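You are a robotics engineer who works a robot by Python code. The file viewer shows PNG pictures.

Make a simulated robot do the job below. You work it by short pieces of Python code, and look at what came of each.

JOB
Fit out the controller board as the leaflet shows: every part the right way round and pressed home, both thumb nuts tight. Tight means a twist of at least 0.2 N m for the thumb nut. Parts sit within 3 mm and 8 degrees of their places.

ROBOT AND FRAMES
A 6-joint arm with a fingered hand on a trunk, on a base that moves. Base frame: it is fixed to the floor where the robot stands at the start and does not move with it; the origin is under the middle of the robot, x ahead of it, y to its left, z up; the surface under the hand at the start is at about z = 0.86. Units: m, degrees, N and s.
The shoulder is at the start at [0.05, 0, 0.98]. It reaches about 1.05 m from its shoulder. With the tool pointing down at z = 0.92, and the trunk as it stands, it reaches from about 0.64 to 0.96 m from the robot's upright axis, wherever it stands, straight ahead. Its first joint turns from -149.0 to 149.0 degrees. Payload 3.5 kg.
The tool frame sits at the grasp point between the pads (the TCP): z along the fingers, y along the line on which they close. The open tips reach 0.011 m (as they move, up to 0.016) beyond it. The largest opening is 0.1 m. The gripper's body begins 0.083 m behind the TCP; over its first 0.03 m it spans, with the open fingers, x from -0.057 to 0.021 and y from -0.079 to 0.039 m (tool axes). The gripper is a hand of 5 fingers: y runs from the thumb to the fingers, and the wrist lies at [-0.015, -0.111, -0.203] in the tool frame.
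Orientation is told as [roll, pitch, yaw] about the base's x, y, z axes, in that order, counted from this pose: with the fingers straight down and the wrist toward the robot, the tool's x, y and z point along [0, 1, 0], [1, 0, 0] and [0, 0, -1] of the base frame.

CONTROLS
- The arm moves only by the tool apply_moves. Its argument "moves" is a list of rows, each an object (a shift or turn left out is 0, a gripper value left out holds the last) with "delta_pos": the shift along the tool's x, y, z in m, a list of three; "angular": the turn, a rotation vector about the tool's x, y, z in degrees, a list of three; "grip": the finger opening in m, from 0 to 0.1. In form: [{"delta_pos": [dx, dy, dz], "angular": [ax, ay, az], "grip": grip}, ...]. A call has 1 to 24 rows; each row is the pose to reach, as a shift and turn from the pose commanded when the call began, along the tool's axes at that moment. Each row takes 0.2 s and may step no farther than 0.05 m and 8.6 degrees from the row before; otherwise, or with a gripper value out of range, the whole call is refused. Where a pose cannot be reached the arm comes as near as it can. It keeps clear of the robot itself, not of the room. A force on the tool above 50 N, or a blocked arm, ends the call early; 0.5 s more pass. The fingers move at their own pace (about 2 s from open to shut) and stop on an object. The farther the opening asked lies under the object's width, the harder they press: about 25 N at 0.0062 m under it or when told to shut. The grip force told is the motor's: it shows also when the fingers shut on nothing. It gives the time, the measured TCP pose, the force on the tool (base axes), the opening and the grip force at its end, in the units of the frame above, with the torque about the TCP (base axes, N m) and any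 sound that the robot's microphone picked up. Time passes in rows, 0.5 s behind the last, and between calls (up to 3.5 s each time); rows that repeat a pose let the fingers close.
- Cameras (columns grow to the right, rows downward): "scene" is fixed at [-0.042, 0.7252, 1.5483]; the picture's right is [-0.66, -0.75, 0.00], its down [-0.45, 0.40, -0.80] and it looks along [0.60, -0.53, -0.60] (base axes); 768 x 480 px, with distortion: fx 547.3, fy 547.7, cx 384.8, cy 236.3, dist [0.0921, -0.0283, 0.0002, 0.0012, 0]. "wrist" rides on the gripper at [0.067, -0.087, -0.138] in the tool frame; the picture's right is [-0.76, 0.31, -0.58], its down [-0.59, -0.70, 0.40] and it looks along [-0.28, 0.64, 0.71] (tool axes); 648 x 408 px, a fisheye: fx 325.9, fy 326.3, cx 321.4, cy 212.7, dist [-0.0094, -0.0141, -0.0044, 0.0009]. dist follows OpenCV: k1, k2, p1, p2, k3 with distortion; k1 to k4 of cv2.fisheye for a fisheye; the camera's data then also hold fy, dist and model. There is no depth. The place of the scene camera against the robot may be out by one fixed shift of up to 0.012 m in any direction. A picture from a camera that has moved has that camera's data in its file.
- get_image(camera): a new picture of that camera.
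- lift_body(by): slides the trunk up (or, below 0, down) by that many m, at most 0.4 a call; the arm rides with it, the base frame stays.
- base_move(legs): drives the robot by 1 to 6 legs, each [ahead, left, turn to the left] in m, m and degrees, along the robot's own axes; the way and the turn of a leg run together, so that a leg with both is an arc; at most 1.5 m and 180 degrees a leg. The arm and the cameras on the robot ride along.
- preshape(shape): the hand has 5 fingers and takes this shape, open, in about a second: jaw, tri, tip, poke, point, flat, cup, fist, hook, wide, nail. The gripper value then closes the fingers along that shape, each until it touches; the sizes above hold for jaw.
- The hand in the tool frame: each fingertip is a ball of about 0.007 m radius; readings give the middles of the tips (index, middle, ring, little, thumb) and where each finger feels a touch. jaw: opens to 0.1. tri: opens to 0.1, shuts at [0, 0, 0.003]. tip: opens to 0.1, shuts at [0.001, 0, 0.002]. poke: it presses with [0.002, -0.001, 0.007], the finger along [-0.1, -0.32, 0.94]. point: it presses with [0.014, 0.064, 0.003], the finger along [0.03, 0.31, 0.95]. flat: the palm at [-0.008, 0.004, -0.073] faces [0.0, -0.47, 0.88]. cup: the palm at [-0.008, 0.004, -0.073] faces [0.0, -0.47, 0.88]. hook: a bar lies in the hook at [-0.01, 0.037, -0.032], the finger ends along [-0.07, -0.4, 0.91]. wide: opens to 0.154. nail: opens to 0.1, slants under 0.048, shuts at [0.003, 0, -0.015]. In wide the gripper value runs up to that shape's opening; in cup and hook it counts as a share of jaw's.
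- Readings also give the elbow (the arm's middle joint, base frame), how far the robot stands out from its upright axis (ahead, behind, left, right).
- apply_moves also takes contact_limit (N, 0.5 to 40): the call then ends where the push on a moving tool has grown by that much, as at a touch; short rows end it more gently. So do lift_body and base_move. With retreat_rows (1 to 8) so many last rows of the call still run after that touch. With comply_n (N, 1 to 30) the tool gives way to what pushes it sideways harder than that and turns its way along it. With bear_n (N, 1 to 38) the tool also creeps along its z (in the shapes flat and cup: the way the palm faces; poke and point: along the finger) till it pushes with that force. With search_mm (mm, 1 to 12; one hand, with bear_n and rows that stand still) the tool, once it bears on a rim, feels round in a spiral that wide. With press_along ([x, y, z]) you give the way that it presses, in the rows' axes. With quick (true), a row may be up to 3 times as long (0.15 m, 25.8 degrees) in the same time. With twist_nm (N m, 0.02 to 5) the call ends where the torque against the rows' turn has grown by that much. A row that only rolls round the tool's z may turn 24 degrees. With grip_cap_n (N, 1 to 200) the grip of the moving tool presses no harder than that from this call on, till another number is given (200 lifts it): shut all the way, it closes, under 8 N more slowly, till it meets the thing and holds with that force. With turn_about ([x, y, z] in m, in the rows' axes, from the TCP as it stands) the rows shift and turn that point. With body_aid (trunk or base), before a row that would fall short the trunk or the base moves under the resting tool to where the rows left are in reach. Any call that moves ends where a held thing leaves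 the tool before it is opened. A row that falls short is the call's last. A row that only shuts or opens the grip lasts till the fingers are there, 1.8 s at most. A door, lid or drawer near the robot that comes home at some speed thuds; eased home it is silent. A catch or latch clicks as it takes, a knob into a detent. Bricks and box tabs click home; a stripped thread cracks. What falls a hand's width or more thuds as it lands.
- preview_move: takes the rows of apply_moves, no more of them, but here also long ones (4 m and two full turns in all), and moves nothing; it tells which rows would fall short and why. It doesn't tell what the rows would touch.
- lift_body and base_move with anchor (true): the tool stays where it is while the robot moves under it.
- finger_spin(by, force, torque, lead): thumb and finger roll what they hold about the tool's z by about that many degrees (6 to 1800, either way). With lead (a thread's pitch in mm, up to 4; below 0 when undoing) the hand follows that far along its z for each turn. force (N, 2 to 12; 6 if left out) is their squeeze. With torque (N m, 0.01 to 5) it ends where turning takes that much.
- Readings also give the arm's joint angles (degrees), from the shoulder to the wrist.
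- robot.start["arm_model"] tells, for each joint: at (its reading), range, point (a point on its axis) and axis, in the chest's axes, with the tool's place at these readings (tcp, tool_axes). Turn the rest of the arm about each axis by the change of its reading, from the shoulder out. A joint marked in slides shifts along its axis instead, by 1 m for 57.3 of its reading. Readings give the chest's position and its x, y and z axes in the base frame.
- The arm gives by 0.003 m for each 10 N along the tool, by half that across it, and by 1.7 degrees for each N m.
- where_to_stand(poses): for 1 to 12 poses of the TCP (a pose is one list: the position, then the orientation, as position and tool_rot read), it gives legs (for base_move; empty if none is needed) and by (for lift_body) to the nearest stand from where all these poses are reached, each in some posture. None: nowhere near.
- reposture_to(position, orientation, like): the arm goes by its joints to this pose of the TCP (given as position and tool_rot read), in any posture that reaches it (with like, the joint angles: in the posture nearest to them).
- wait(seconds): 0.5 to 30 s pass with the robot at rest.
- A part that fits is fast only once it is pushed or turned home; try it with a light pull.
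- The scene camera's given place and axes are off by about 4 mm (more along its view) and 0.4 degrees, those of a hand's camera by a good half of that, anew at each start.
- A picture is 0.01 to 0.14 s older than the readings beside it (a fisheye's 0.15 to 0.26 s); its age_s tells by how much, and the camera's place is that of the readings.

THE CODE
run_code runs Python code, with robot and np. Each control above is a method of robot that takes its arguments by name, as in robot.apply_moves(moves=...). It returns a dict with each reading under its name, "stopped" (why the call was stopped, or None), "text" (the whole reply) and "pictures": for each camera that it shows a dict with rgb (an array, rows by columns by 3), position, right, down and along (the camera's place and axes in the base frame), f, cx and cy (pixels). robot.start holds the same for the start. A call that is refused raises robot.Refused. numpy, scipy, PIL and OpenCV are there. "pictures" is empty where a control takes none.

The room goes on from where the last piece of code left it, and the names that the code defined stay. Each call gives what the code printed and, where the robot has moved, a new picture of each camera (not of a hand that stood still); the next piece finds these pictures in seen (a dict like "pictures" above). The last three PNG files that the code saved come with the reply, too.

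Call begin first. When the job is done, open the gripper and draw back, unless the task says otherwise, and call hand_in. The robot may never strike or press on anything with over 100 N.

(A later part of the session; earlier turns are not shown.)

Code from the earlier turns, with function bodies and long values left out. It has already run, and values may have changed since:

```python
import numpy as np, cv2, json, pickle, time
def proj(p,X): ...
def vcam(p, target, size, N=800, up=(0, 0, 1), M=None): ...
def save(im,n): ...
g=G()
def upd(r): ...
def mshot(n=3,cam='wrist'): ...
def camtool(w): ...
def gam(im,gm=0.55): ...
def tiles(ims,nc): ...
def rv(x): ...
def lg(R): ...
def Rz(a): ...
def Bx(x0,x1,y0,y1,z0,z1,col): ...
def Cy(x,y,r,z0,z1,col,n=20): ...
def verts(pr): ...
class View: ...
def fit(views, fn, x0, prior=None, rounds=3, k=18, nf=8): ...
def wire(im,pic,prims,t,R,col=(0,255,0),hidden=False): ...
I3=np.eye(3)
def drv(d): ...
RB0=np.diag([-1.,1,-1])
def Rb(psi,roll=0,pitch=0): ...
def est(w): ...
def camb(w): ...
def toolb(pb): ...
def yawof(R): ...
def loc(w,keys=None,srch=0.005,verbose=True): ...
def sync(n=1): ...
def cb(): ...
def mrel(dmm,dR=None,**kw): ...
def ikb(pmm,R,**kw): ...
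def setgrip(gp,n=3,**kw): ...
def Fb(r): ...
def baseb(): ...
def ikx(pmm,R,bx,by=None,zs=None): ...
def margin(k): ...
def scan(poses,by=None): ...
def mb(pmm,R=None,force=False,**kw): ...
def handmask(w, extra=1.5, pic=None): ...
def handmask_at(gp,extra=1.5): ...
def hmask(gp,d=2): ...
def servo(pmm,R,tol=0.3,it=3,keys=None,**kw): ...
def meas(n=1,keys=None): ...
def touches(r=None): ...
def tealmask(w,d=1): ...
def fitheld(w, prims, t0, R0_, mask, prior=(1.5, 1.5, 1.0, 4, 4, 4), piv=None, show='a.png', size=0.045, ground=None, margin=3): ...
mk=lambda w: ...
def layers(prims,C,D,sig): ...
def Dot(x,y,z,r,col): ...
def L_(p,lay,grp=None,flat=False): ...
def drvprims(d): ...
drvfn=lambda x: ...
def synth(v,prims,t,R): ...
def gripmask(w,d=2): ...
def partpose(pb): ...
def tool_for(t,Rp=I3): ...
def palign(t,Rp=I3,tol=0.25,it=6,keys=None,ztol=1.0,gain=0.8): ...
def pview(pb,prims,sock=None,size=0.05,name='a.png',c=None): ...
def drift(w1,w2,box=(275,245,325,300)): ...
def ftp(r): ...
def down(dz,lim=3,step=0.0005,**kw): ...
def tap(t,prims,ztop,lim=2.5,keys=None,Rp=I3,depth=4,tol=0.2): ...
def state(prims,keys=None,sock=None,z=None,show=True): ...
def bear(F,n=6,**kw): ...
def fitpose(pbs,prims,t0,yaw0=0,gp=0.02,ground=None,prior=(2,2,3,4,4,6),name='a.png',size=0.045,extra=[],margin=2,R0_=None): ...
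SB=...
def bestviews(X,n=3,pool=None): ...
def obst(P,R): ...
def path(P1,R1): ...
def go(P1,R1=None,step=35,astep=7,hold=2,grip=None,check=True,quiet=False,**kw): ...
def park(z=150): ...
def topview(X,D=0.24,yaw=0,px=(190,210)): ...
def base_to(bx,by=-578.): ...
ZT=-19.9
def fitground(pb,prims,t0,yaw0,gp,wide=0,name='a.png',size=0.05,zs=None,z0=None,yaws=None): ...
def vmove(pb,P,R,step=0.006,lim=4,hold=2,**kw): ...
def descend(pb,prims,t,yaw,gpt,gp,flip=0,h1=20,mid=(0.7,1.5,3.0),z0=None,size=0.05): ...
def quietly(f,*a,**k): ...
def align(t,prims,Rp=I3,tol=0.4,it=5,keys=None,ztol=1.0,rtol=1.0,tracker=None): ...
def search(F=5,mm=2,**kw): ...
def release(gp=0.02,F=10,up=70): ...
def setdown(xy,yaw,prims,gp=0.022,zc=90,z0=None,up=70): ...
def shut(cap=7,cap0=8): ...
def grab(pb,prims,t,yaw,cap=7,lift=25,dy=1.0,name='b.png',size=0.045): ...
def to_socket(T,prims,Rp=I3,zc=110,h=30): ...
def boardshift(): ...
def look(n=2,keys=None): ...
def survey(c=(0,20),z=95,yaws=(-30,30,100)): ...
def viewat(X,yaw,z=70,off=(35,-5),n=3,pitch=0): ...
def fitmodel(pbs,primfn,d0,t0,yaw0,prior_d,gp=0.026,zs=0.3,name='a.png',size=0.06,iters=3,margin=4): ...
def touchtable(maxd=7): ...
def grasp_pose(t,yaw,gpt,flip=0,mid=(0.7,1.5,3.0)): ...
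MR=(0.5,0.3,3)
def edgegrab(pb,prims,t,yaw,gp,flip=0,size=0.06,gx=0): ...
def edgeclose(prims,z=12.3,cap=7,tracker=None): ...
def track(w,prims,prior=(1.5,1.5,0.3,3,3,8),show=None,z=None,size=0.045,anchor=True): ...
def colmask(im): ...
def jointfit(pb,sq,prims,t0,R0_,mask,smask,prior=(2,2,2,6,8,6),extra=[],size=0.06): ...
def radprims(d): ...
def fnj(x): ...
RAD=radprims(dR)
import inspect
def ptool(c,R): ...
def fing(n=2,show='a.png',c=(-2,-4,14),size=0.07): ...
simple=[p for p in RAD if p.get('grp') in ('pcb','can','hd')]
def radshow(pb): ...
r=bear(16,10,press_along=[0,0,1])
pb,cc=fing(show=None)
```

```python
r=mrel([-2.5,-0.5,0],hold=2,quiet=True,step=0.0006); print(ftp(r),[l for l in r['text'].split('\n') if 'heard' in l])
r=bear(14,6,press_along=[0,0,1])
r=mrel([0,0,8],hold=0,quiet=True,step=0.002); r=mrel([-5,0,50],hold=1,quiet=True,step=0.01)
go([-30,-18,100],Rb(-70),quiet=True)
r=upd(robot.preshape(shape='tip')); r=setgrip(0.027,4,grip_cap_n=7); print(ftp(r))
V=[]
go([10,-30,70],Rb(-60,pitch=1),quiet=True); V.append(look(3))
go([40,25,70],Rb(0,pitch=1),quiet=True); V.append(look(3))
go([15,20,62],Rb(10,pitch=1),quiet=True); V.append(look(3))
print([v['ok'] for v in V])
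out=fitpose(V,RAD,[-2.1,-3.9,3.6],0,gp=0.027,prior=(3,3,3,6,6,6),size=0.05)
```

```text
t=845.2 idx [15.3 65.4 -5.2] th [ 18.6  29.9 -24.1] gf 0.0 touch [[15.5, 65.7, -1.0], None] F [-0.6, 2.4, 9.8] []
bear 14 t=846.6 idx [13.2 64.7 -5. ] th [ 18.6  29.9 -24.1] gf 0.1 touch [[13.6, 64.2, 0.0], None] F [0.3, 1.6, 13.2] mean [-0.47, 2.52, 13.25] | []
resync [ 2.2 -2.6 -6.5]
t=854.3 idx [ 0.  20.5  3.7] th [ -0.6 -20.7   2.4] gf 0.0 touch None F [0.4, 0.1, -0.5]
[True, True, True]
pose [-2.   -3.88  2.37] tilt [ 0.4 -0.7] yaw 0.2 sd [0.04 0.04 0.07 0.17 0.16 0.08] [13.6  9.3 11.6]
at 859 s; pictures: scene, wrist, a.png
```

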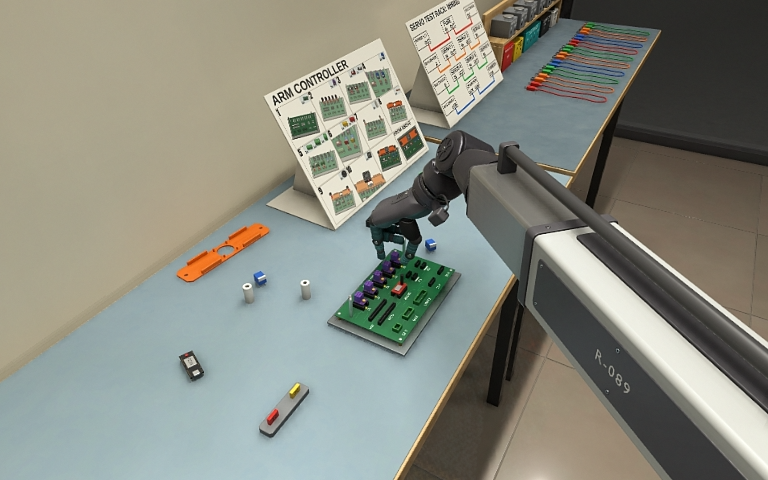

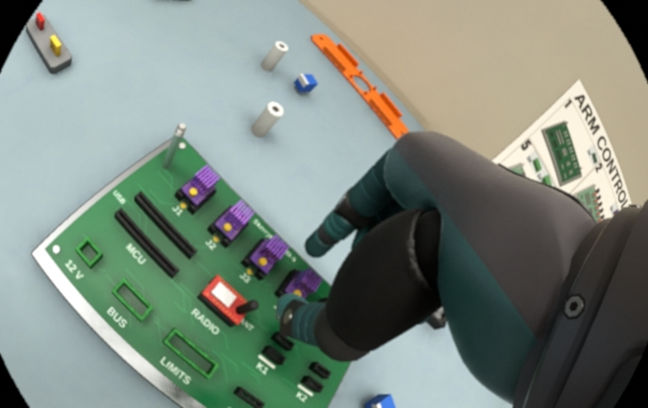

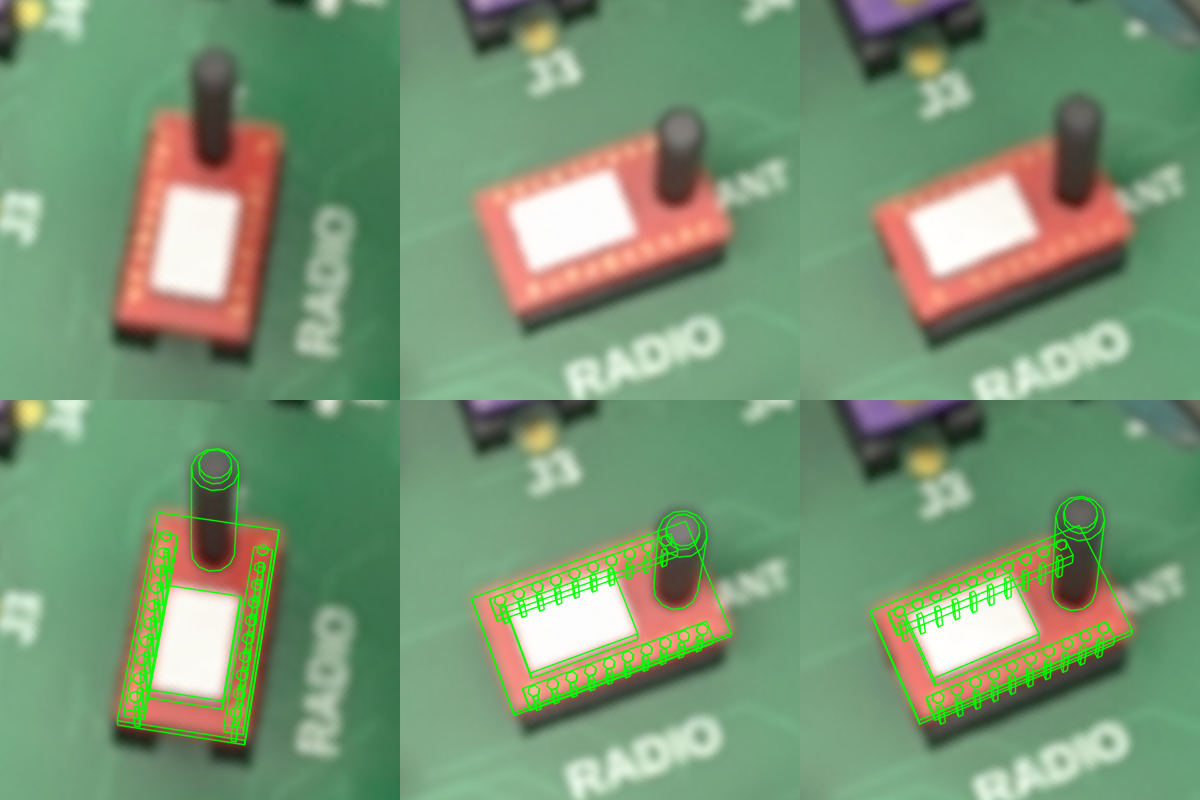

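```python
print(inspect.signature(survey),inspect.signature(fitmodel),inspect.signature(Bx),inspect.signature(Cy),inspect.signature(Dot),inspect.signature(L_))
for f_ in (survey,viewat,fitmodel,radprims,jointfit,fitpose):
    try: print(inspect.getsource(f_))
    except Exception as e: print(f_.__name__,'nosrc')
for yaw_ in (-60,-20,20,66,100):
    print(yaw_,ikb([-296,207,40],Rb(yaw_)))
```

```text
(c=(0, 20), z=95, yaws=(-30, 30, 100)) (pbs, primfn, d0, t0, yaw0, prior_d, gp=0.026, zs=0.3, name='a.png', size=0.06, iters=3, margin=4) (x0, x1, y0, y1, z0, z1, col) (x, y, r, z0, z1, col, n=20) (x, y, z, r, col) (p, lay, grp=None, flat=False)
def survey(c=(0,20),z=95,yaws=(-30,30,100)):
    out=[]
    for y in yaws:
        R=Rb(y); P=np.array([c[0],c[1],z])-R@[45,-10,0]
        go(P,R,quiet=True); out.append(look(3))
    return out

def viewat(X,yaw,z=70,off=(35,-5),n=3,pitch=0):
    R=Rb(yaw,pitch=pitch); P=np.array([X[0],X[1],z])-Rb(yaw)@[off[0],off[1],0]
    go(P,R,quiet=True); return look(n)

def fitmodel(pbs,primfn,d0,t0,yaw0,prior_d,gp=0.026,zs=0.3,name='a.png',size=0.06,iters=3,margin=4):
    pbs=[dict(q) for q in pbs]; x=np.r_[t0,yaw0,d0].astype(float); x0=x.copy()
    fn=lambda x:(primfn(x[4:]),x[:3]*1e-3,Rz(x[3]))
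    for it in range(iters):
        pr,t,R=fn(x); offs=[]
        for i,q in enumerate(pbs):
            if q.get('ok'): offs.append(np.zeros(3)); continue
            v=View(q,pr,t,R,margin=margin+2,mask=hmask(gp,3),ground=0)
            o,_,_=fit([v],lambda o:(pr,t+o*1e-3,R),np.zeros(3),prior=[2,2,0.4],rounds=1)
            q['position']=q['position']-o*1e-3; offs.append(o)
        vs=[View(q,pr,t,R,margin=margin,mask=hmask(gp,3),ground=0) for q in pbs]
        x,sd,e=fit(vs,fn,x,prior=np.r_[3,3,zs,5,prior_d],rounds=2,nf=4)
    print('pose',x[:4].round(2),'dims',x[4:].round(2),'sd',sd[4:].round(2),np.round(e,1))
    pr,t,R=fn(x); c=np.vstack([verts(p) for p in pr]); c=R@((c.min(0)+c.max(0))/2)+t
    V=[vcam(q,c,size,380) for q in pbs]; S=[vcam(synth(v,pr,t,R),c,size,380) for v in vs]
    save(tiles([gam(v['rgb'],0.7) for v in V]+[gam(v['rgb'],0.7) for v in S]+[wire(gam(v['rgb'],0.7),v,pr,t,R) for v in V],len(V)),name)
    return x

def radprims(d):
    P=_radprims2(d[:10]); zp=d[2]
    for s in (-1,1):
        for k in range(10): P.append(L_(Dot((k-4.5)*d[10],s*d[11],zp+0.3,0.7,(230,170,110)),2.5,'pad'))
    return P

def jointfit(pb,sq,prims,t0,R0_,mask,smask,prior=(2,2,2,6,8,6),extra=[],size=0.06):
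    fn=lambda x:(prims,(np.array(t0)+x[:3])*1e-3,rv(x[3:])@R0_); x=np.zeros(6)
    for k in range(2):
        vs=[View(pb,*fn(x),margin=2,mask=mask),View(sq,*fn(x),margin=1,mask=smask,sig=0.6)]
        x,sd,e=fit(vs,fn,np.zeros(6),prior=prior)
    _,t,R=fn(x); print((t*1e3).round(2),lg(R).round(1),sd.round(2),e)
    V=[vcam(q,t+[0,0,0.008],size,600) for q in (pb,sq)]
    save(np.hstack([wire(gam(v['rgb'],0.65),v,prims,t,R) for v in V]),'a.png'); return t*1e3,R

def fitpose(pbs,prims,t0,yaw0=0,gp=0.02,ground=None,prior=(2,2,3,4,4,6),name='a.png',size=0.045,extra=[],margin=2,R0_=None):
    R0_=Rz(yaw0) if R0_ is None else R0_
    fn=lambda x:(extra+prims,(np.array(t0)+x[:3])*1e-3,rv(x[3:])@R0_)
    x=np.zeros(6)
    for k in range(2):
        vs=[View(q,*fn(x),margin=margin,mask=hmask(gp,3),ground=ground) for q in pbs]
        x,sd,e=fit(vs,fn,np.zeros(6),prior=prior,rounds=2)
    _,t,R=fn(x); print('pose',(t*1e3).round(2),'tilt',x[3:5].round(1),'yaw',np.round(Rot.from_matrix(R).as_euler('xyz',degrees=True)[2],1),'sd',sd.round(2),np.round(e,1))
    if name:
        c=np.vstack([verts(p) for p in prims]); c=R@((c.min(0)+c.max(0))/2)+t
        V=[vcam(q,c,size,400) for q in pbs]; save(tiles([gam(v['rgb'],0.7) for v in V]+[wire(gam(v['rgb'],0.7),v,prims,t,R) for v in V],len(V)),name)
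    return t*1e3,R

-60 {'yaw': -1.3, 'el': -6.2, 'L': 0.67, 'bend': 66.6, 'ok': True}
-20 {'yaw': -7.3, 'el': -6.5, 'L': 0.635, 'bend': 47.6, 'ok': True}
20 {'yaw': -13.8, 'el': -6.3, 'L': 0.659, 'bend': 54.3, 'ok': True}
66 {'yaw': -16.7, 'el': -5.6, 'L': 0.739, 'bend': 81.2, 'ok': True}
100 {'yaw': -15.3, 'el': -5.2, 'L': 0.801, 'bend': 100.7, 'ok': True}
at 859 s; pictures: none, as the robot has not moved
```

```python
P0,R0_=cb(); go([P0[0],P0[1],100],R0_,quiet=True,hold=0,check=False)
go([-250,190,100],Rb(0),quiet=True,hold=0)
MV=[]
for y_ in (-50,0,45,95):
    MV.append(viewat([-296,207],y_,z=25,off=(45,-5))); print(MV[-1]['ok'])
save(tiles([gam(vcam(v,np.array([-296,207,-12])*1e-3,0.085,600)['rgb'],0.7) for v in MV],2),'a.png')
```

```text
False
False
False
Traceback (most recent call last):
  File "code124", line 6, in <module>
    MV.append(viewat([-296,207],y_,z=25,off=(45,-5))); print(MV[-1]['ok'])
              ~~~~~~^^^^^^^^^^^^^^^^^^^^^^^^^^^^^^^^
  File "code72", line 5, in viewat
    go(P,R,quiet=True); return look(n)
    ~~^^^^^^^^^^^^^^^^
RuntimeError: out of reach {'yaw': -14.3, 'el': -6.0, 'L': 0.833, 'bend': 96.6, 'ok': False}
at 868 s; pictures: scene, wrist
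```

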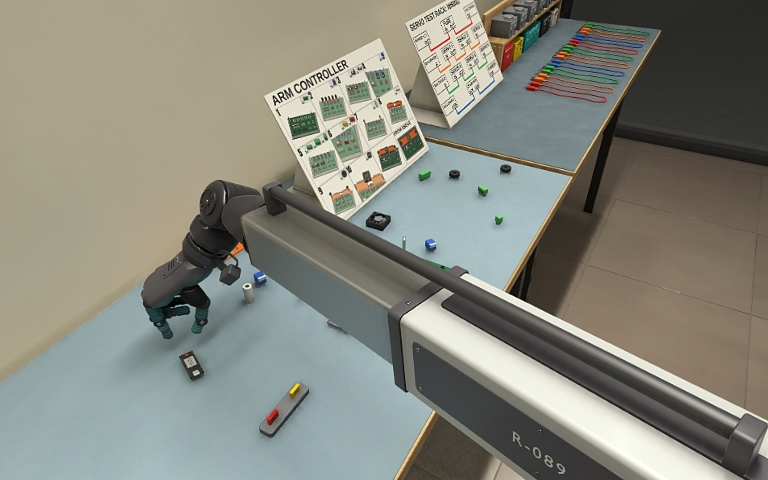

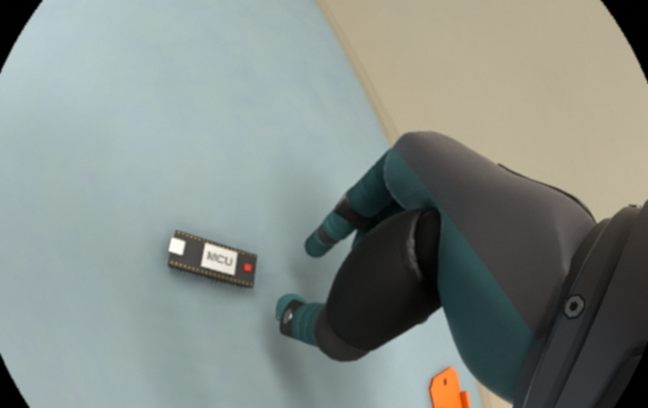

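```python
MV.append(viewat([-296,207],66,z=25,off=(15,25)))
save(tiles([gam(vcam(v,np.array([-296,207,-12])*1e-3,0.085,600)['rgb'],0.7) for v in MV],2),'a.png')
```

```text
at 870 s; pictures: scene, wrist, a.png
```

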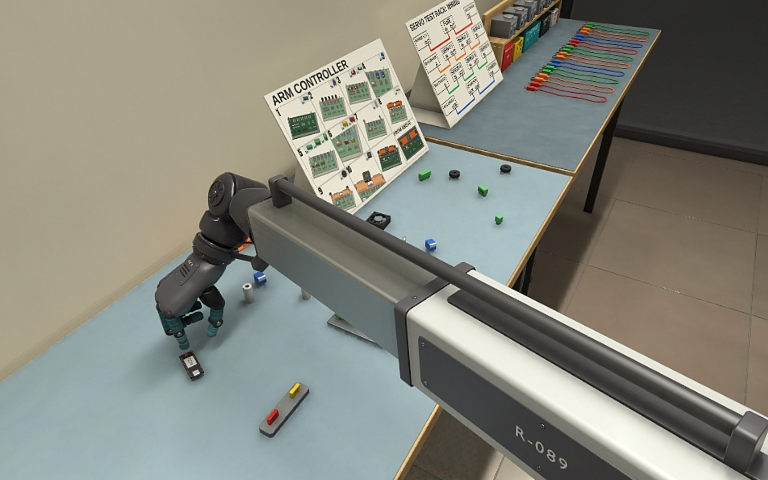

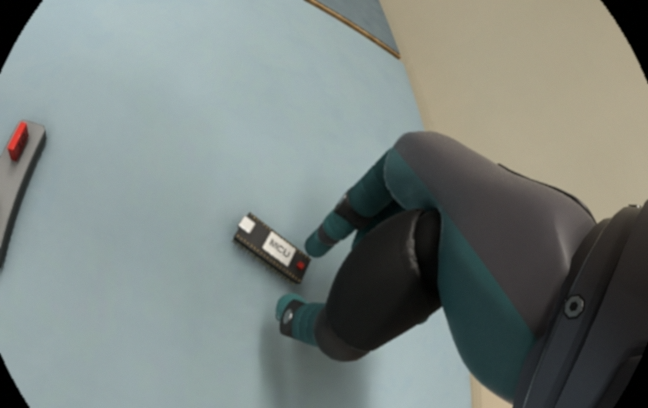

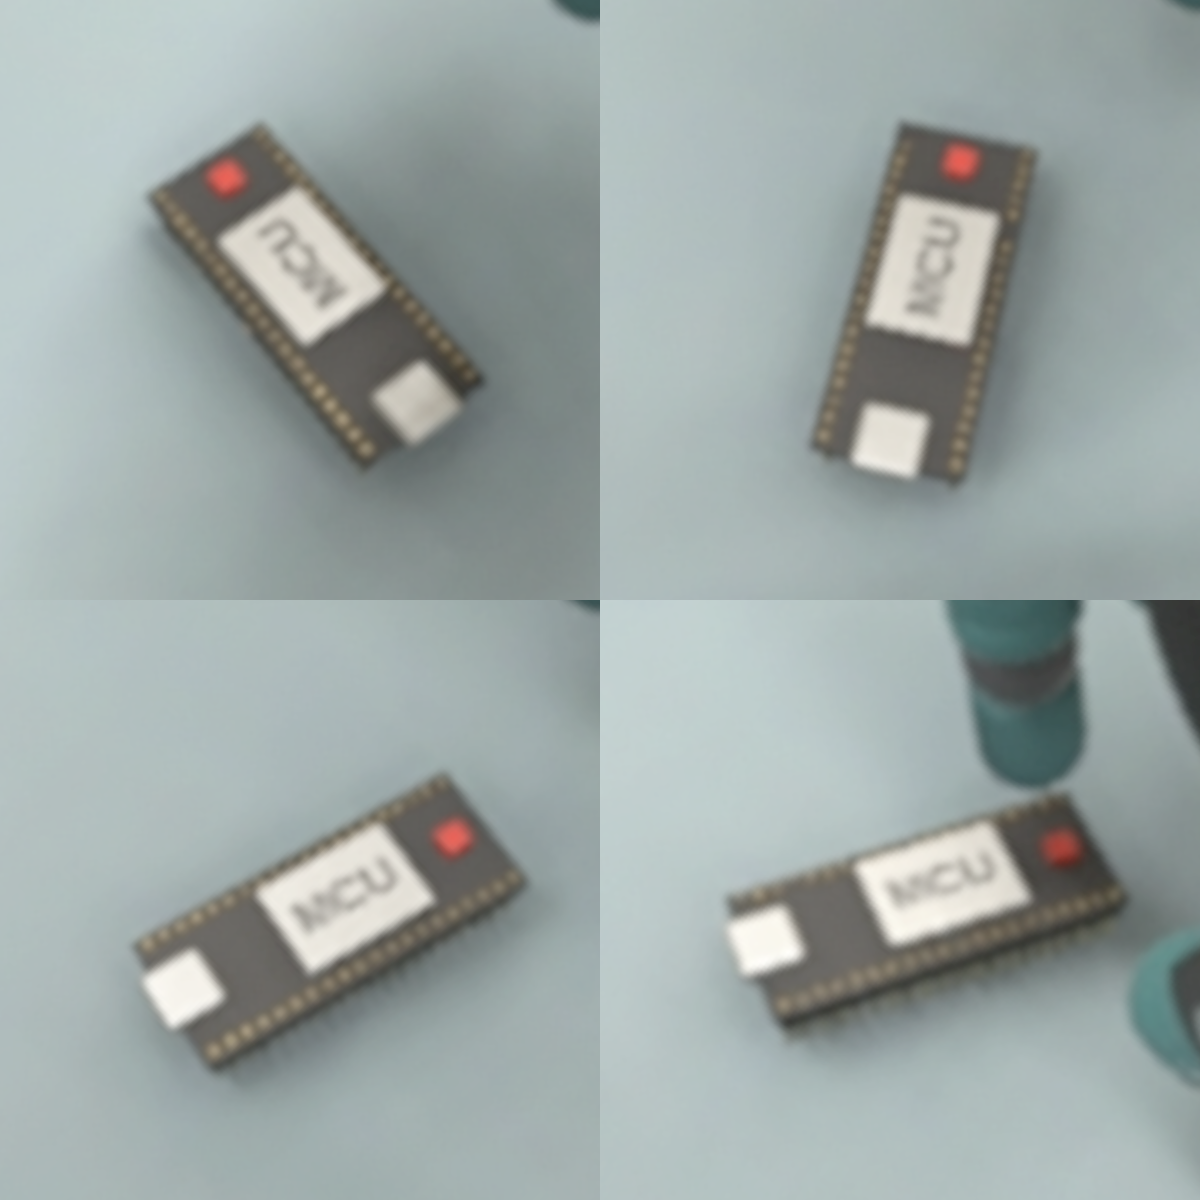

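```python
print([(p['grp'],p['lay'],p['flat'],p['col']) for p in RAD if p.get('grp') not in ('pin','pad')], [p for p in RAD if p.get('grp')=='pad'][0])
def mcuprims(d):
    L,W,zp,cx0,cx1,cw,ch,ux0,ux1,uw,uh,bx,bw,bh,pit,pr=d
    P=[]
    for s in (-1,1):
        for k in range(20):
            x=(k-9.5)*pit; P.append(L_(Bx(x-.32,x+.32,s*pr-.32,s*pr+.32,0,zp-3.9,(130,120,80)),0,'pin',True))
        P.append(L_(Bx(-10*pit,10*pit,s*pr-1.25,s*pr+1.25,zp-4.1,zp-1.6,(25,25,25)),1,'hd'))
    P.append(L_(Bx(-L,L,-W,W,zp-1.6,zp,(70,68,68)),2,'pcb'))
    for s in (-1,1):
        for k in range(20): P.append(L_(Dot((k-9.5)*pit,s*pr,zp+0.2,0.7,(200,170,110)),2.5,'pad'))
    P.append(L_(Bx(cx0,cx1,-cw,cw,zp,zp+ch,(215,212,200)),3,'can'))
    P.append(L_(Bx(ux0,ux1,-uw,uw,zp,zp+uh,(225,222,210)),3,'usb'))
    P.append(L_(Bx(bx-bw,bx+bw,-bw,bw,zp,zp+bh,(215,60,60)),3,'btn'))
    return P
d0=[26.2,10.4,9.4,-6,14,7,2.5,-27,-18,4.4,3.2,21,2,2,2.54,8.9]
xm=fitmodel(MV,mcuprims,d0,[-295,207,ZT],66,[1.5,1,0.3,2,2,1,1,2,2,1,1,2,.5,1,0.02,0.3],gp=0.027,size=0.08,iters=4)
```

```text
[('hd', 1, False, array([30., 30., 28.])), ('hd', 1, False, array([30., 30., 28.])), ('pcb', 2, False, array([200.,  50.,  40.])), ('can', 3, False, array([200., 195., 180.])), ('ant', 4, False, array([35., 35., 35.])), ('ant2', 5, False, array([50., 50., 50.]))] {'t': 'd', 'poly': array([[-0.0107, -0.0064],
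       [-0.0111, -0.0058],
       [-0.0119, -0.0058],
       [-0.0123, -0.0064],
       [-0.0119, -0.0071],
       [-0.0111, -0.0071]]), 'z0': np.float64(0.009706904355675608), 'z1': np.float64(0.009716904355675607), 'col': array([230., 170., 110.]), 'r': 0.0007, 'lay': 2.5, 'flat': False, 'grp': 'pad'}
pose [-294.33  208.3   -21.41   64.9 ] dims [ 25.9   10.02  10.59  -7.38  12.21   7.26   2.67 -27.86 -19.53   4.26   2.51  20.13   2.16   2.08   2.56   9.12] sd [0.03 0.05 0.16 0.03 0.03 0.01 0.06 0.06 0.03 0.02 0.07 0.08 0.04 0.16 0.   0.03] [ 8.8  7.3  8.2 13.5]
at 870 s; pictures: a.png
```

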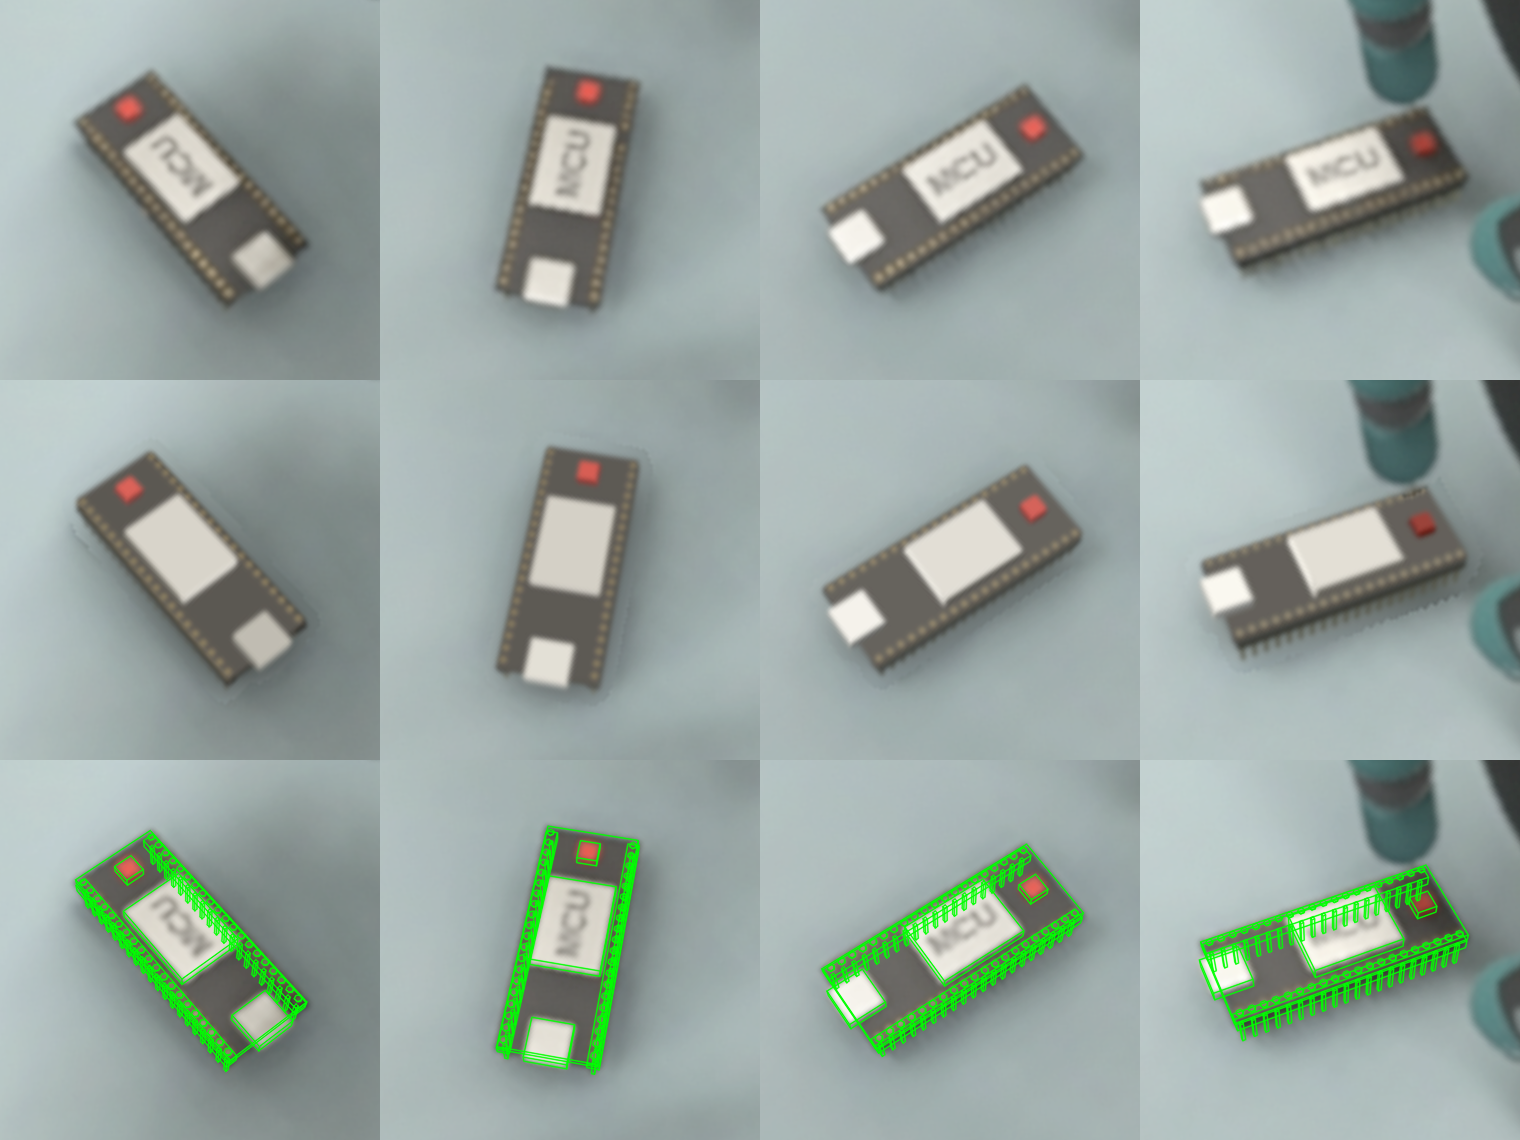

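```python
dm=xm[4:].copy(); sc=2.54/2.56; dm=dm*sc; dm[2]=9.7; MCU=mcuprims(dm)
t=np.array([xm[0],xm[1],ZT]); yaw=xm[3]
P,R=grasp_pose(t,yaw,[0,0,11.5],0,mid=MR); go(P+[0,0,35],R,quiet=True,grip=0.031)
pb=look(3); t,yaw=fitground(pb,MCU,t,yaw,0.031,size=0.08)
pb,t,yaw=edgegrab(pb,MCU,t,yaw,0.031,size=0.08,gx=-0.5)
```

```text
ground pose [-291.7   207.36  -18.29] yaw 65.0 sd [0.09 0.13 0.28 0.08] [8.8] reading
ground pose [-291.41  206.71  -17.62] yaw 65.1 sd [0.08 0.11 0.23 0.09] [9.4] reading
ground pose [-292.67  208.83  -20.88] yaw 64.5 sd [0.09 0.13 0.23 0.1 ] [14.4] reading
left to go (tool axes) [-1.38  1.31  3.39] [ 0.1  0.  -0.6] t=873.6 idx [-0.2 21.6  3.9] th [  0.2 -23.4   3.6] gf 0.2 touch None F [-0.3, -0.2, 0.1]
bear 4 t=876.8 idx [-0.2 21.6  3.9] th [  0.2 -23.4   3.6] gf 0.0 touch [None, [2.1, -25.9, 12.1]] F [0.3, -0.2, 3.2] mean [0.63, -0.15, 2.4] | []
ground pose [-292.7   208.97  -20.  ] yaw 64.6 sd [0.09 0.12 0.22 0.09] [12.8] reading
in tool [-0.63  0.37 11.3 ] [None, None, None, None, [0.0021, -0.0259, 0.0121]]
at 877 s; pictures: scene, wrist, a.png
```

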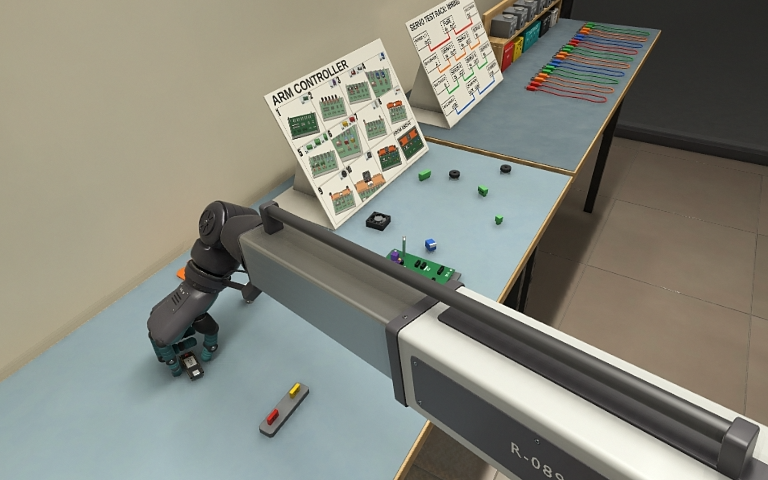

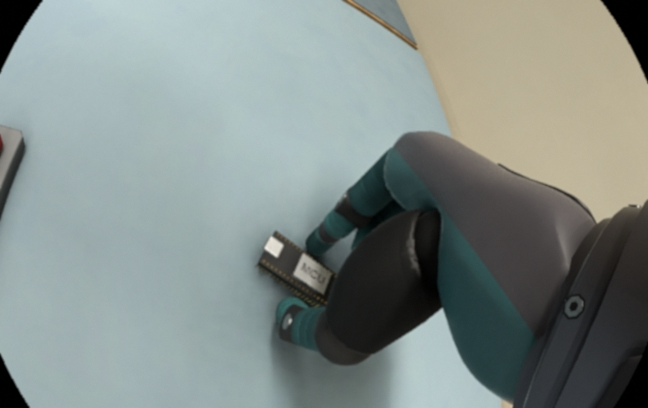

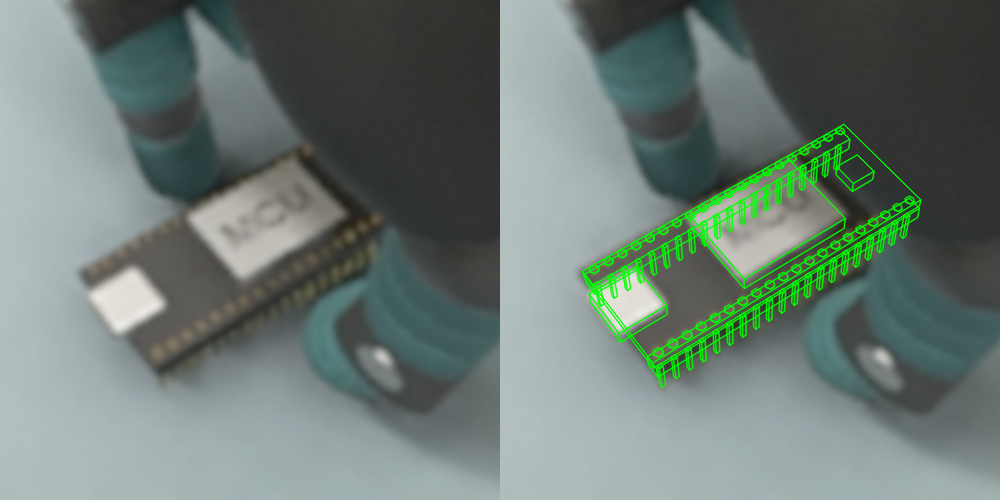

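```python
edgeclose(MCU,z=12.2)
w=mshot(3); track(w,MCU,z=12.2,show='b.png',size=0.07)
```

```text
t=879.3 idx [ 0.9 15.3  3.2] th [  0.4 -14.8   3.9] gf 7.9 touch [[0.5, 10.1, 3.3], [0.5, -11.9, 6.3]] F [-0.5, 0.1, 4.6]
t=880.3 idx [ 0.9 15.3  3.2] th [  0.4 -14.8   3.9] gf 8.2 touch [[0.4, 10.8, 3.8], [0.2, -11.1, 5.8]] F [-0.7, 0.8, 3.8]
t=881.8 idx [ 0.9 15.3  3.2] th [  0.8 -16.3   3. ] gf 6.7 touch [[0.6, 10.7, 3.7], [0.9, -10.2, 2.8]] F [0.1, 0.1, 0.7] None
t=883.3 idx [ 0.9 15.3  3.2] th [ -0.5 -15.5   2.9] gf 7.5 touch [[-0.1, 10.8, 2.9], [-0.2, -10.7, 2.8]] F [-0.1, -0.8, -1.1]
held dx [ 1.66  0.69  0.55 -1.    7.03 -3.63] sd [0.09 0.15 0.22 0.31 0.24 0.17] e [11.6] t [ 1.68  0.32 12.94] rot vs nominal [-2.1  7.1 -3. ]
held dx [ 0.68  0.45  0.76 -0.66  4.57 -2.6 ] sd [0.1  0.14 0.22 0.3  0.21 0.16] e [12.] t [ 3.31  0.39 12.86] rot vs nominal [-2.7 11.7 -5.6]
at 883 s; pictures: scene, wrist, b.png
```

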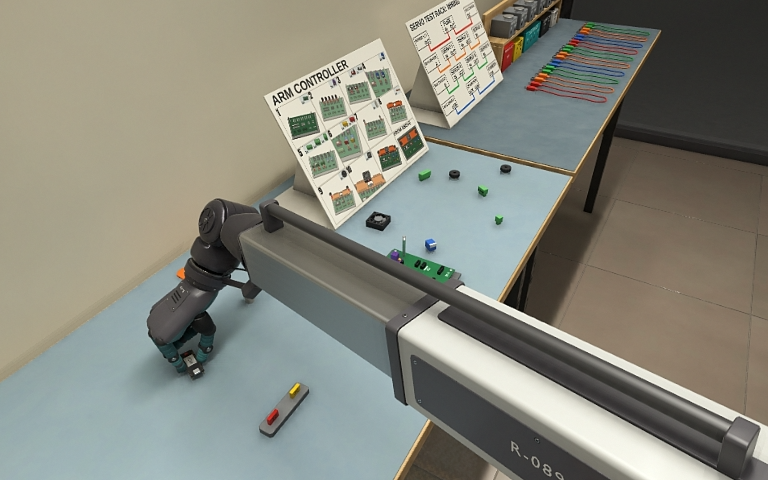

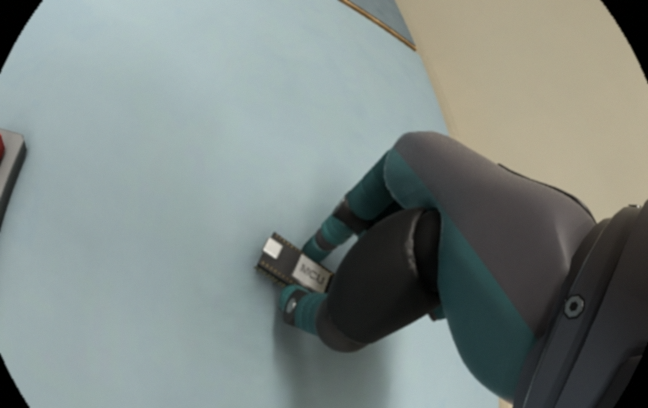

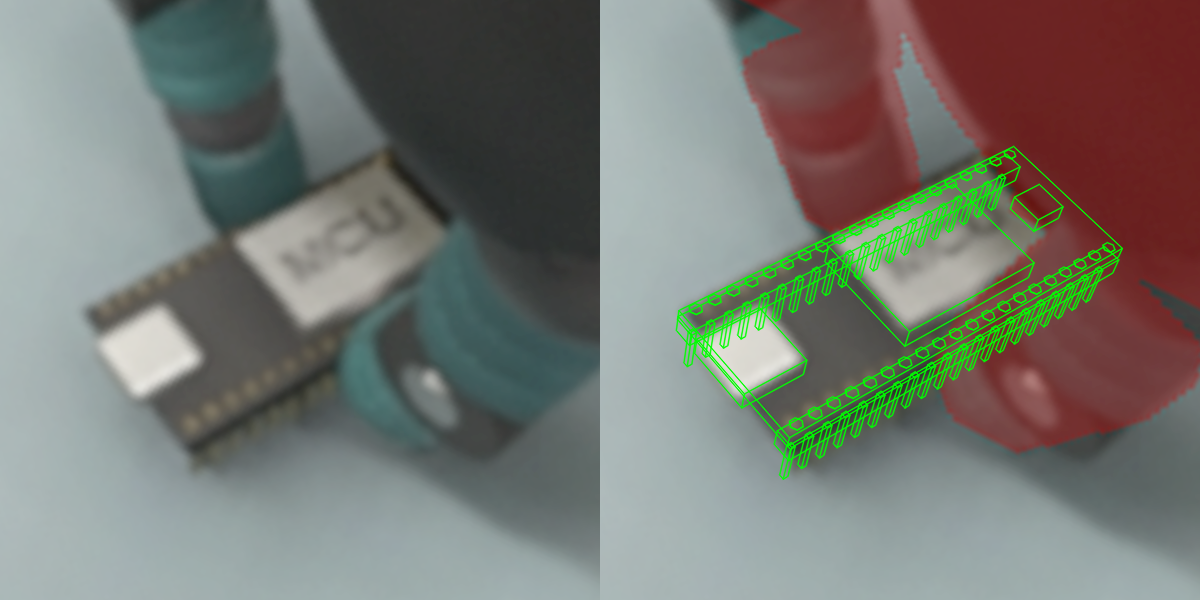

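```python
def overlay(w,prims,t,R,size=0.07,name='b.png',N=700,skip=('pad',)):
    ct=camtool(w); pr=[p for p in prims if p.get('grp') not in skip]
    c=np.vstack([verts(p) for p in prims]); c=(c.min(0)+c.max(0))/2
    vc=vcam(ct,R@c+np.array(t)*1e-3,size,N,up=(0,0,-1)); im=gam(vc['rgb'],0.7)
    save(np.hstack([im,wire(im.copy(),vc,pr,np.array(t)*1e-3,R)]),name); return vc
p,Rt=toolb(pb); RH0=Rt.T@Rz(yaw); print(lg(RH0@RB0))
g.tH=np.array([-0.95,0.05,12.2]); g.RH=RH0.copy()
vc=overlay(w,MCU,g.tH,g.RH)
import types
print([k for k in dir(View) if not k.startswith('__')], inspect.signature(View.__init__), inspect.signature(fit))
```

```text
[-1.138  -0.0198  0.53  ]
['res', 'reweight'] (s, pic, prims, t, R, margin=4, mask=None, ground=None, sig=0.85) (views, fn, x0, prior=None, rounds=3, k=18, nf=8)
at 883 s; pictures: b.png
```

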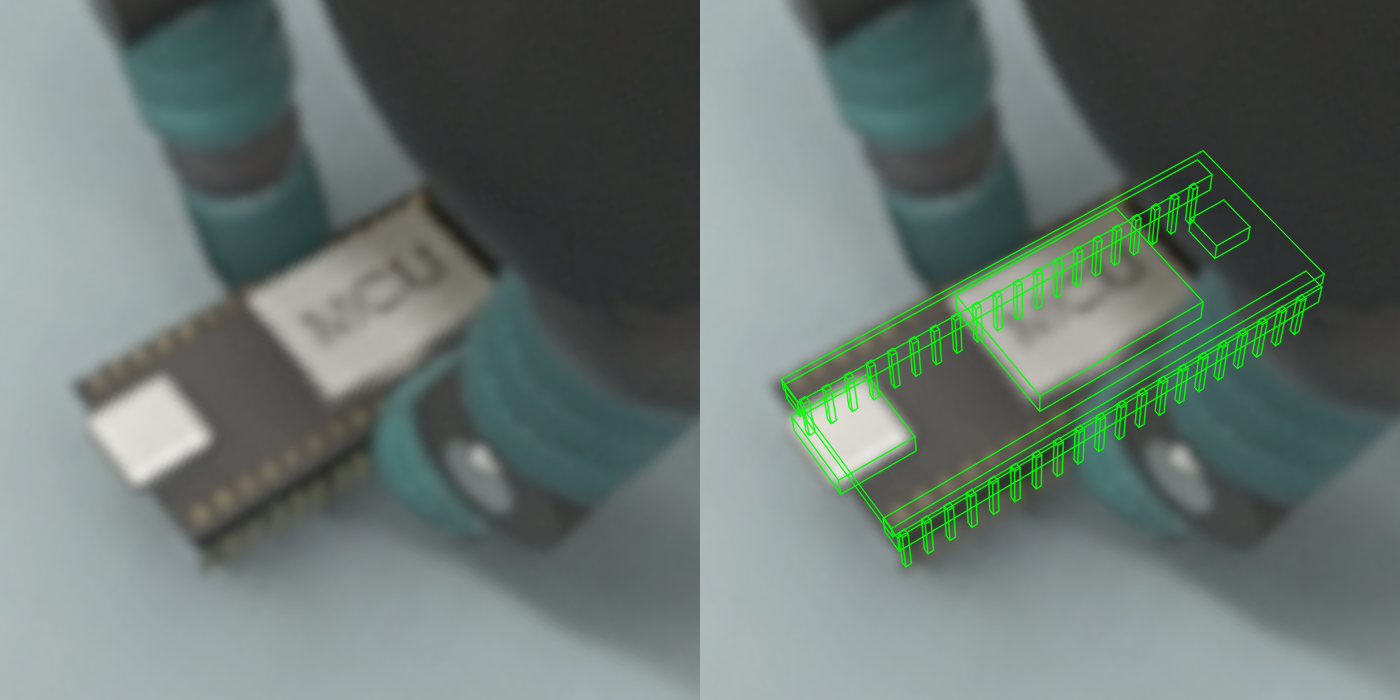

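```python
def polymask(w,pts,t,R):
    ct=camtool(w); m=np.zeros(w['rgb'].shape[:2],np.uint8)
    for P in pts:
        uv=proj(ct,(np.array(P,float)@R.T+t)*1e-3); cv2.fillConvexPoly(m,cv2.convexHull(np.round(uv).astype(np.int32)),1)
    return m>0
def track2(w,prims,prior=(1.2,1.2,0.2,2,1.5,3),hide=(),show=None,size=0.07,ref=None):
    t0,R0_=ref or g.ref
    mask=gripmask(w)
    if hide: mask=mask|polymask(w,hide,t0,R0_)
    g.tH,g.RH=fitheld(w,prims,t0,R0_,mask,prior=prior,show=show,piv=np.array([0.5,t0[1],3.3]),size=size)
g.ref=(np.array([-0.5,0.05,12.0]),RH0.copy())
HM=[[[-3,-5.5,12.4],[-3,5.5,12.4],[30,12,12.4],[30,-12,12.4],[8,9,12.4]]]
track2(w,MCU,hide=HM,show='b.png')
r=mrel([0,0,25],step=0.005,hold=2,quiet=True); print(ftp(r))
w=mshot(3); track2(w,MCU,hide=HM,show='b.png')
```

```text
held dx [ 0.18  0.05 -0.01 -0.2   0.88 -1.31] sd [0.08 0.13 0.18 0.34 0.38 0.21] e [8.4] t [-0.19  0.15 12.01] rot vs nominal [-1.3  0.9 -0.8]
t=885.0 idx [ 0.9 15.3  3.2] th [ -0.5 -15.5   2.9] gf 6.8 touch [[0.4, 11.1, 3.4], [-0.3, -9.7, 3.4]] F [0.4, 0.6, 0.3]
held dx [-0.2   0.16  0.04 -0.24  0.9  -2.99] sd [0.08 0.12 0.17 0.3  0.36 0.2 ] e [8.4] t [-0.56  0.29 12.05] rot vs nominal [-1.4  0.9 -2.5]
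at 885 s; pictures: scene, wrist, b.png
```

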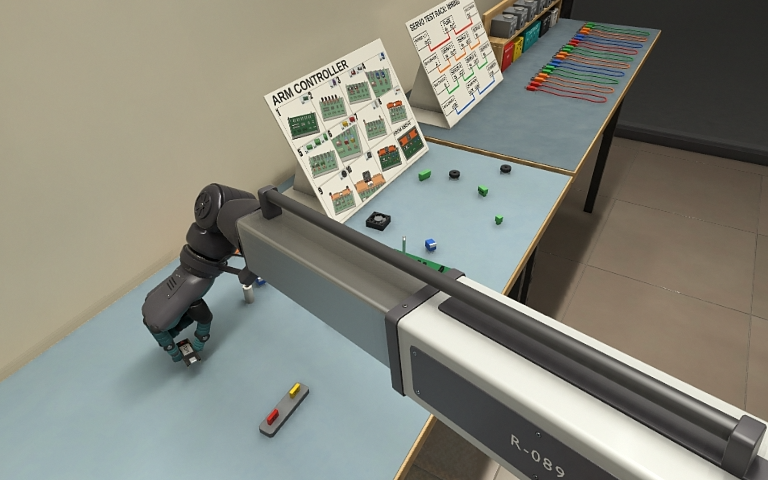

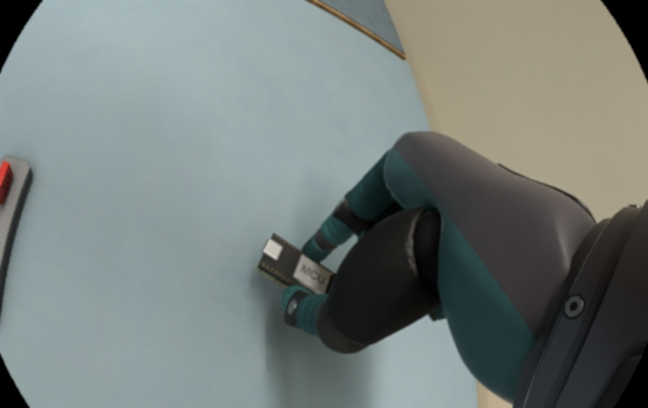

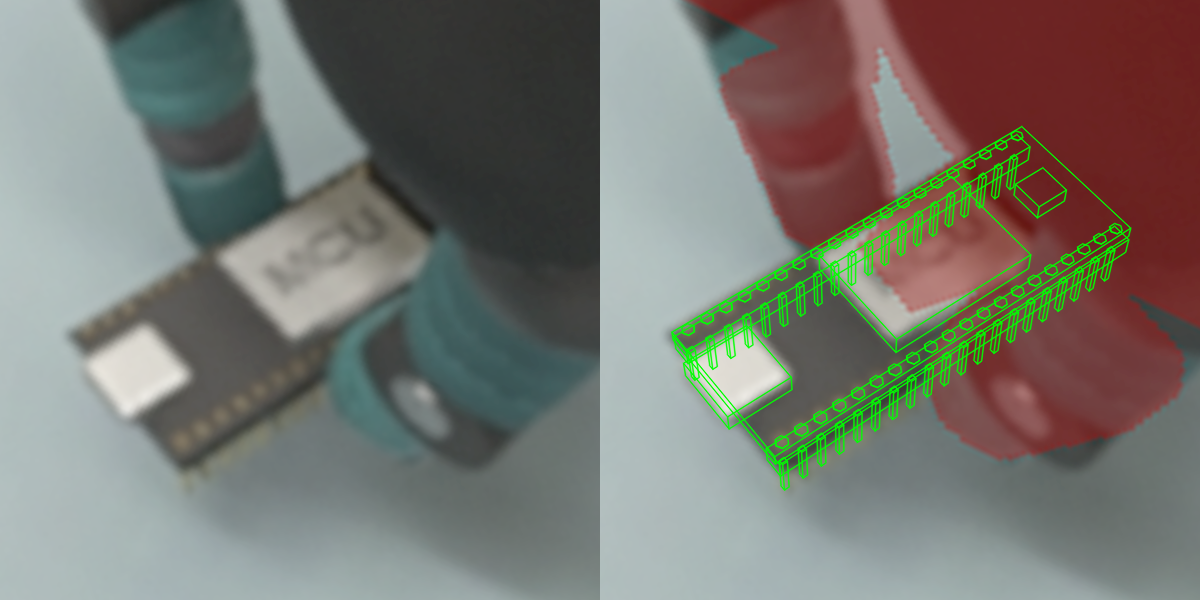

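```python
TM=np.array([-63.1,-3.87,8.7])
print(ikb(*tool_for(TM)))
to_socket(TM,MCU,zc=100,h=22)
pb=look(3); print(pb['ok'],ftp(g.r)); track2(pb,MCU,hide=HM,show='b.png'); tp,Rq=partpose(pb); print(tp,lg(Rq))
```

```text
{'yaw': -39.6, 'el': -9.4, 'L': 0.548, 'bend': 53.3, 'ok': True}
at [-63.8  -5.8  41. ] yaw -2.9 F [0.2, 0.0, 0.4] gf 6.6
True t=890.8 idx [ 0.9 15.3  3.2] th [ -0.5 -15.5   2.9] gf 6.6 touch [[-0.2, 10.9, 3.3], [-0.1, -11.4, 2.7]] F [0.2, 0.0, 0.4]
held dx [ 0.08  0.05  0.21 -1.14  2.77 -4.14] sd [0.09 0.12 0.18 0.33 0.39 0.23] e [7.6] t [ 0.01  0.33 12.24] rot vs nominal [-2.3  2.8 -3.6]
[-65.0166  -5.0846  28.548 ] [1.2285 1.8766 0.6469]
at 891 s; pictures: scene, wrist, b.png
```

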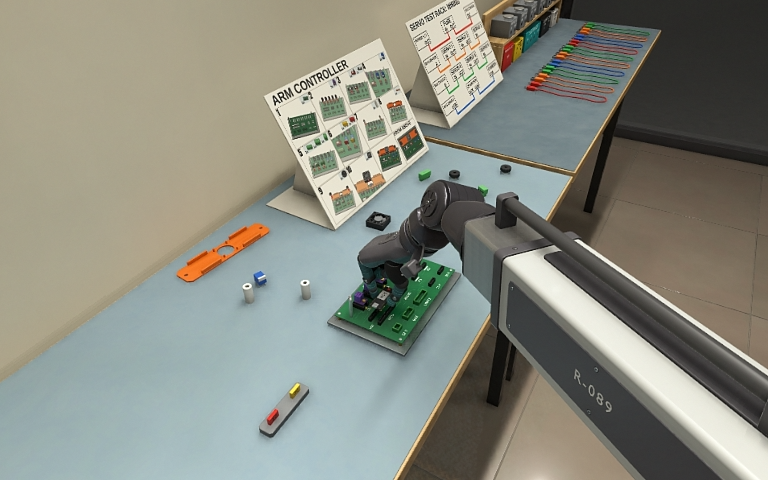

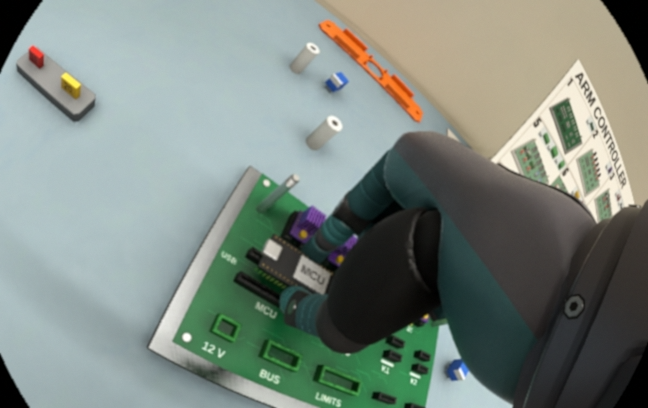

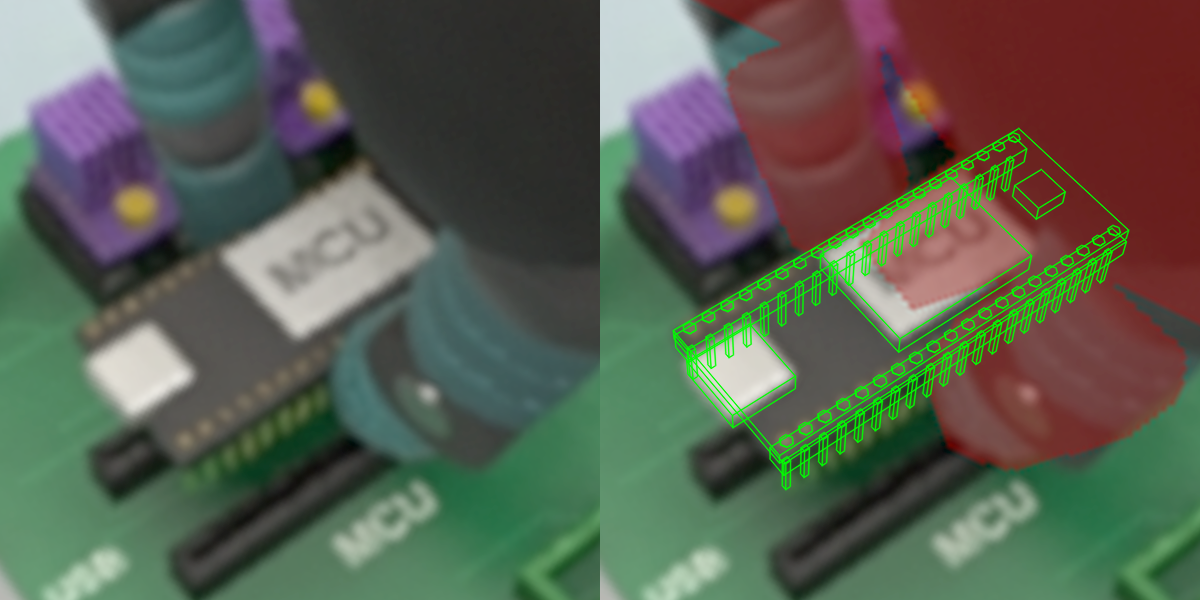

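```python
track2(pb,MCU,hide=[[[-3,-3,12.4],[-3,3,12.4],[9,3,12.4],[9,-3,12.4]]],show='b.png',prior=(1.2,1.2,0.2,2,3,5)); tp,Rq=partpose(pb); print(tp,lg(Rq))
print(type(SB), SB.keys() if isinstance(SB,dict) else '')
sq=dict(SB); sq['rgb']=mshot(4,'scene')['rgb']
v=vcam(sq,tp*1e-3+[0,0,0.008],0.09,700); im=gam(v['rgb'],0.65)
save(np.hstack([im,wire(im.copy(),v,[p for p in MCU if p['grp'] not in('pin','pad','hd')],tp*1e-3,Rq)]),'a.png')
```

```text
held dx [-0.37 -0.23 -0.14 -0.06  0.16 -2.47] sd [0.08 0.11 0.16 0.29 0.24 0.16] e [9.5] t [-0.84 -0.13 11.87] rot vs nominal [-1.2  0.2 -1.9]
[-64.1956  -5.5842  28.9463] [ 0.1144 -0.7415 -0.9866]
<class 'dict'> dict_keys(['position', 'right', 'down', 'along', 'f', 'cx', 'cy', 'fy', 'dist', 'model', 'age_s', 'rgb'])
at 891 s; pictures: b.png, a.png
```

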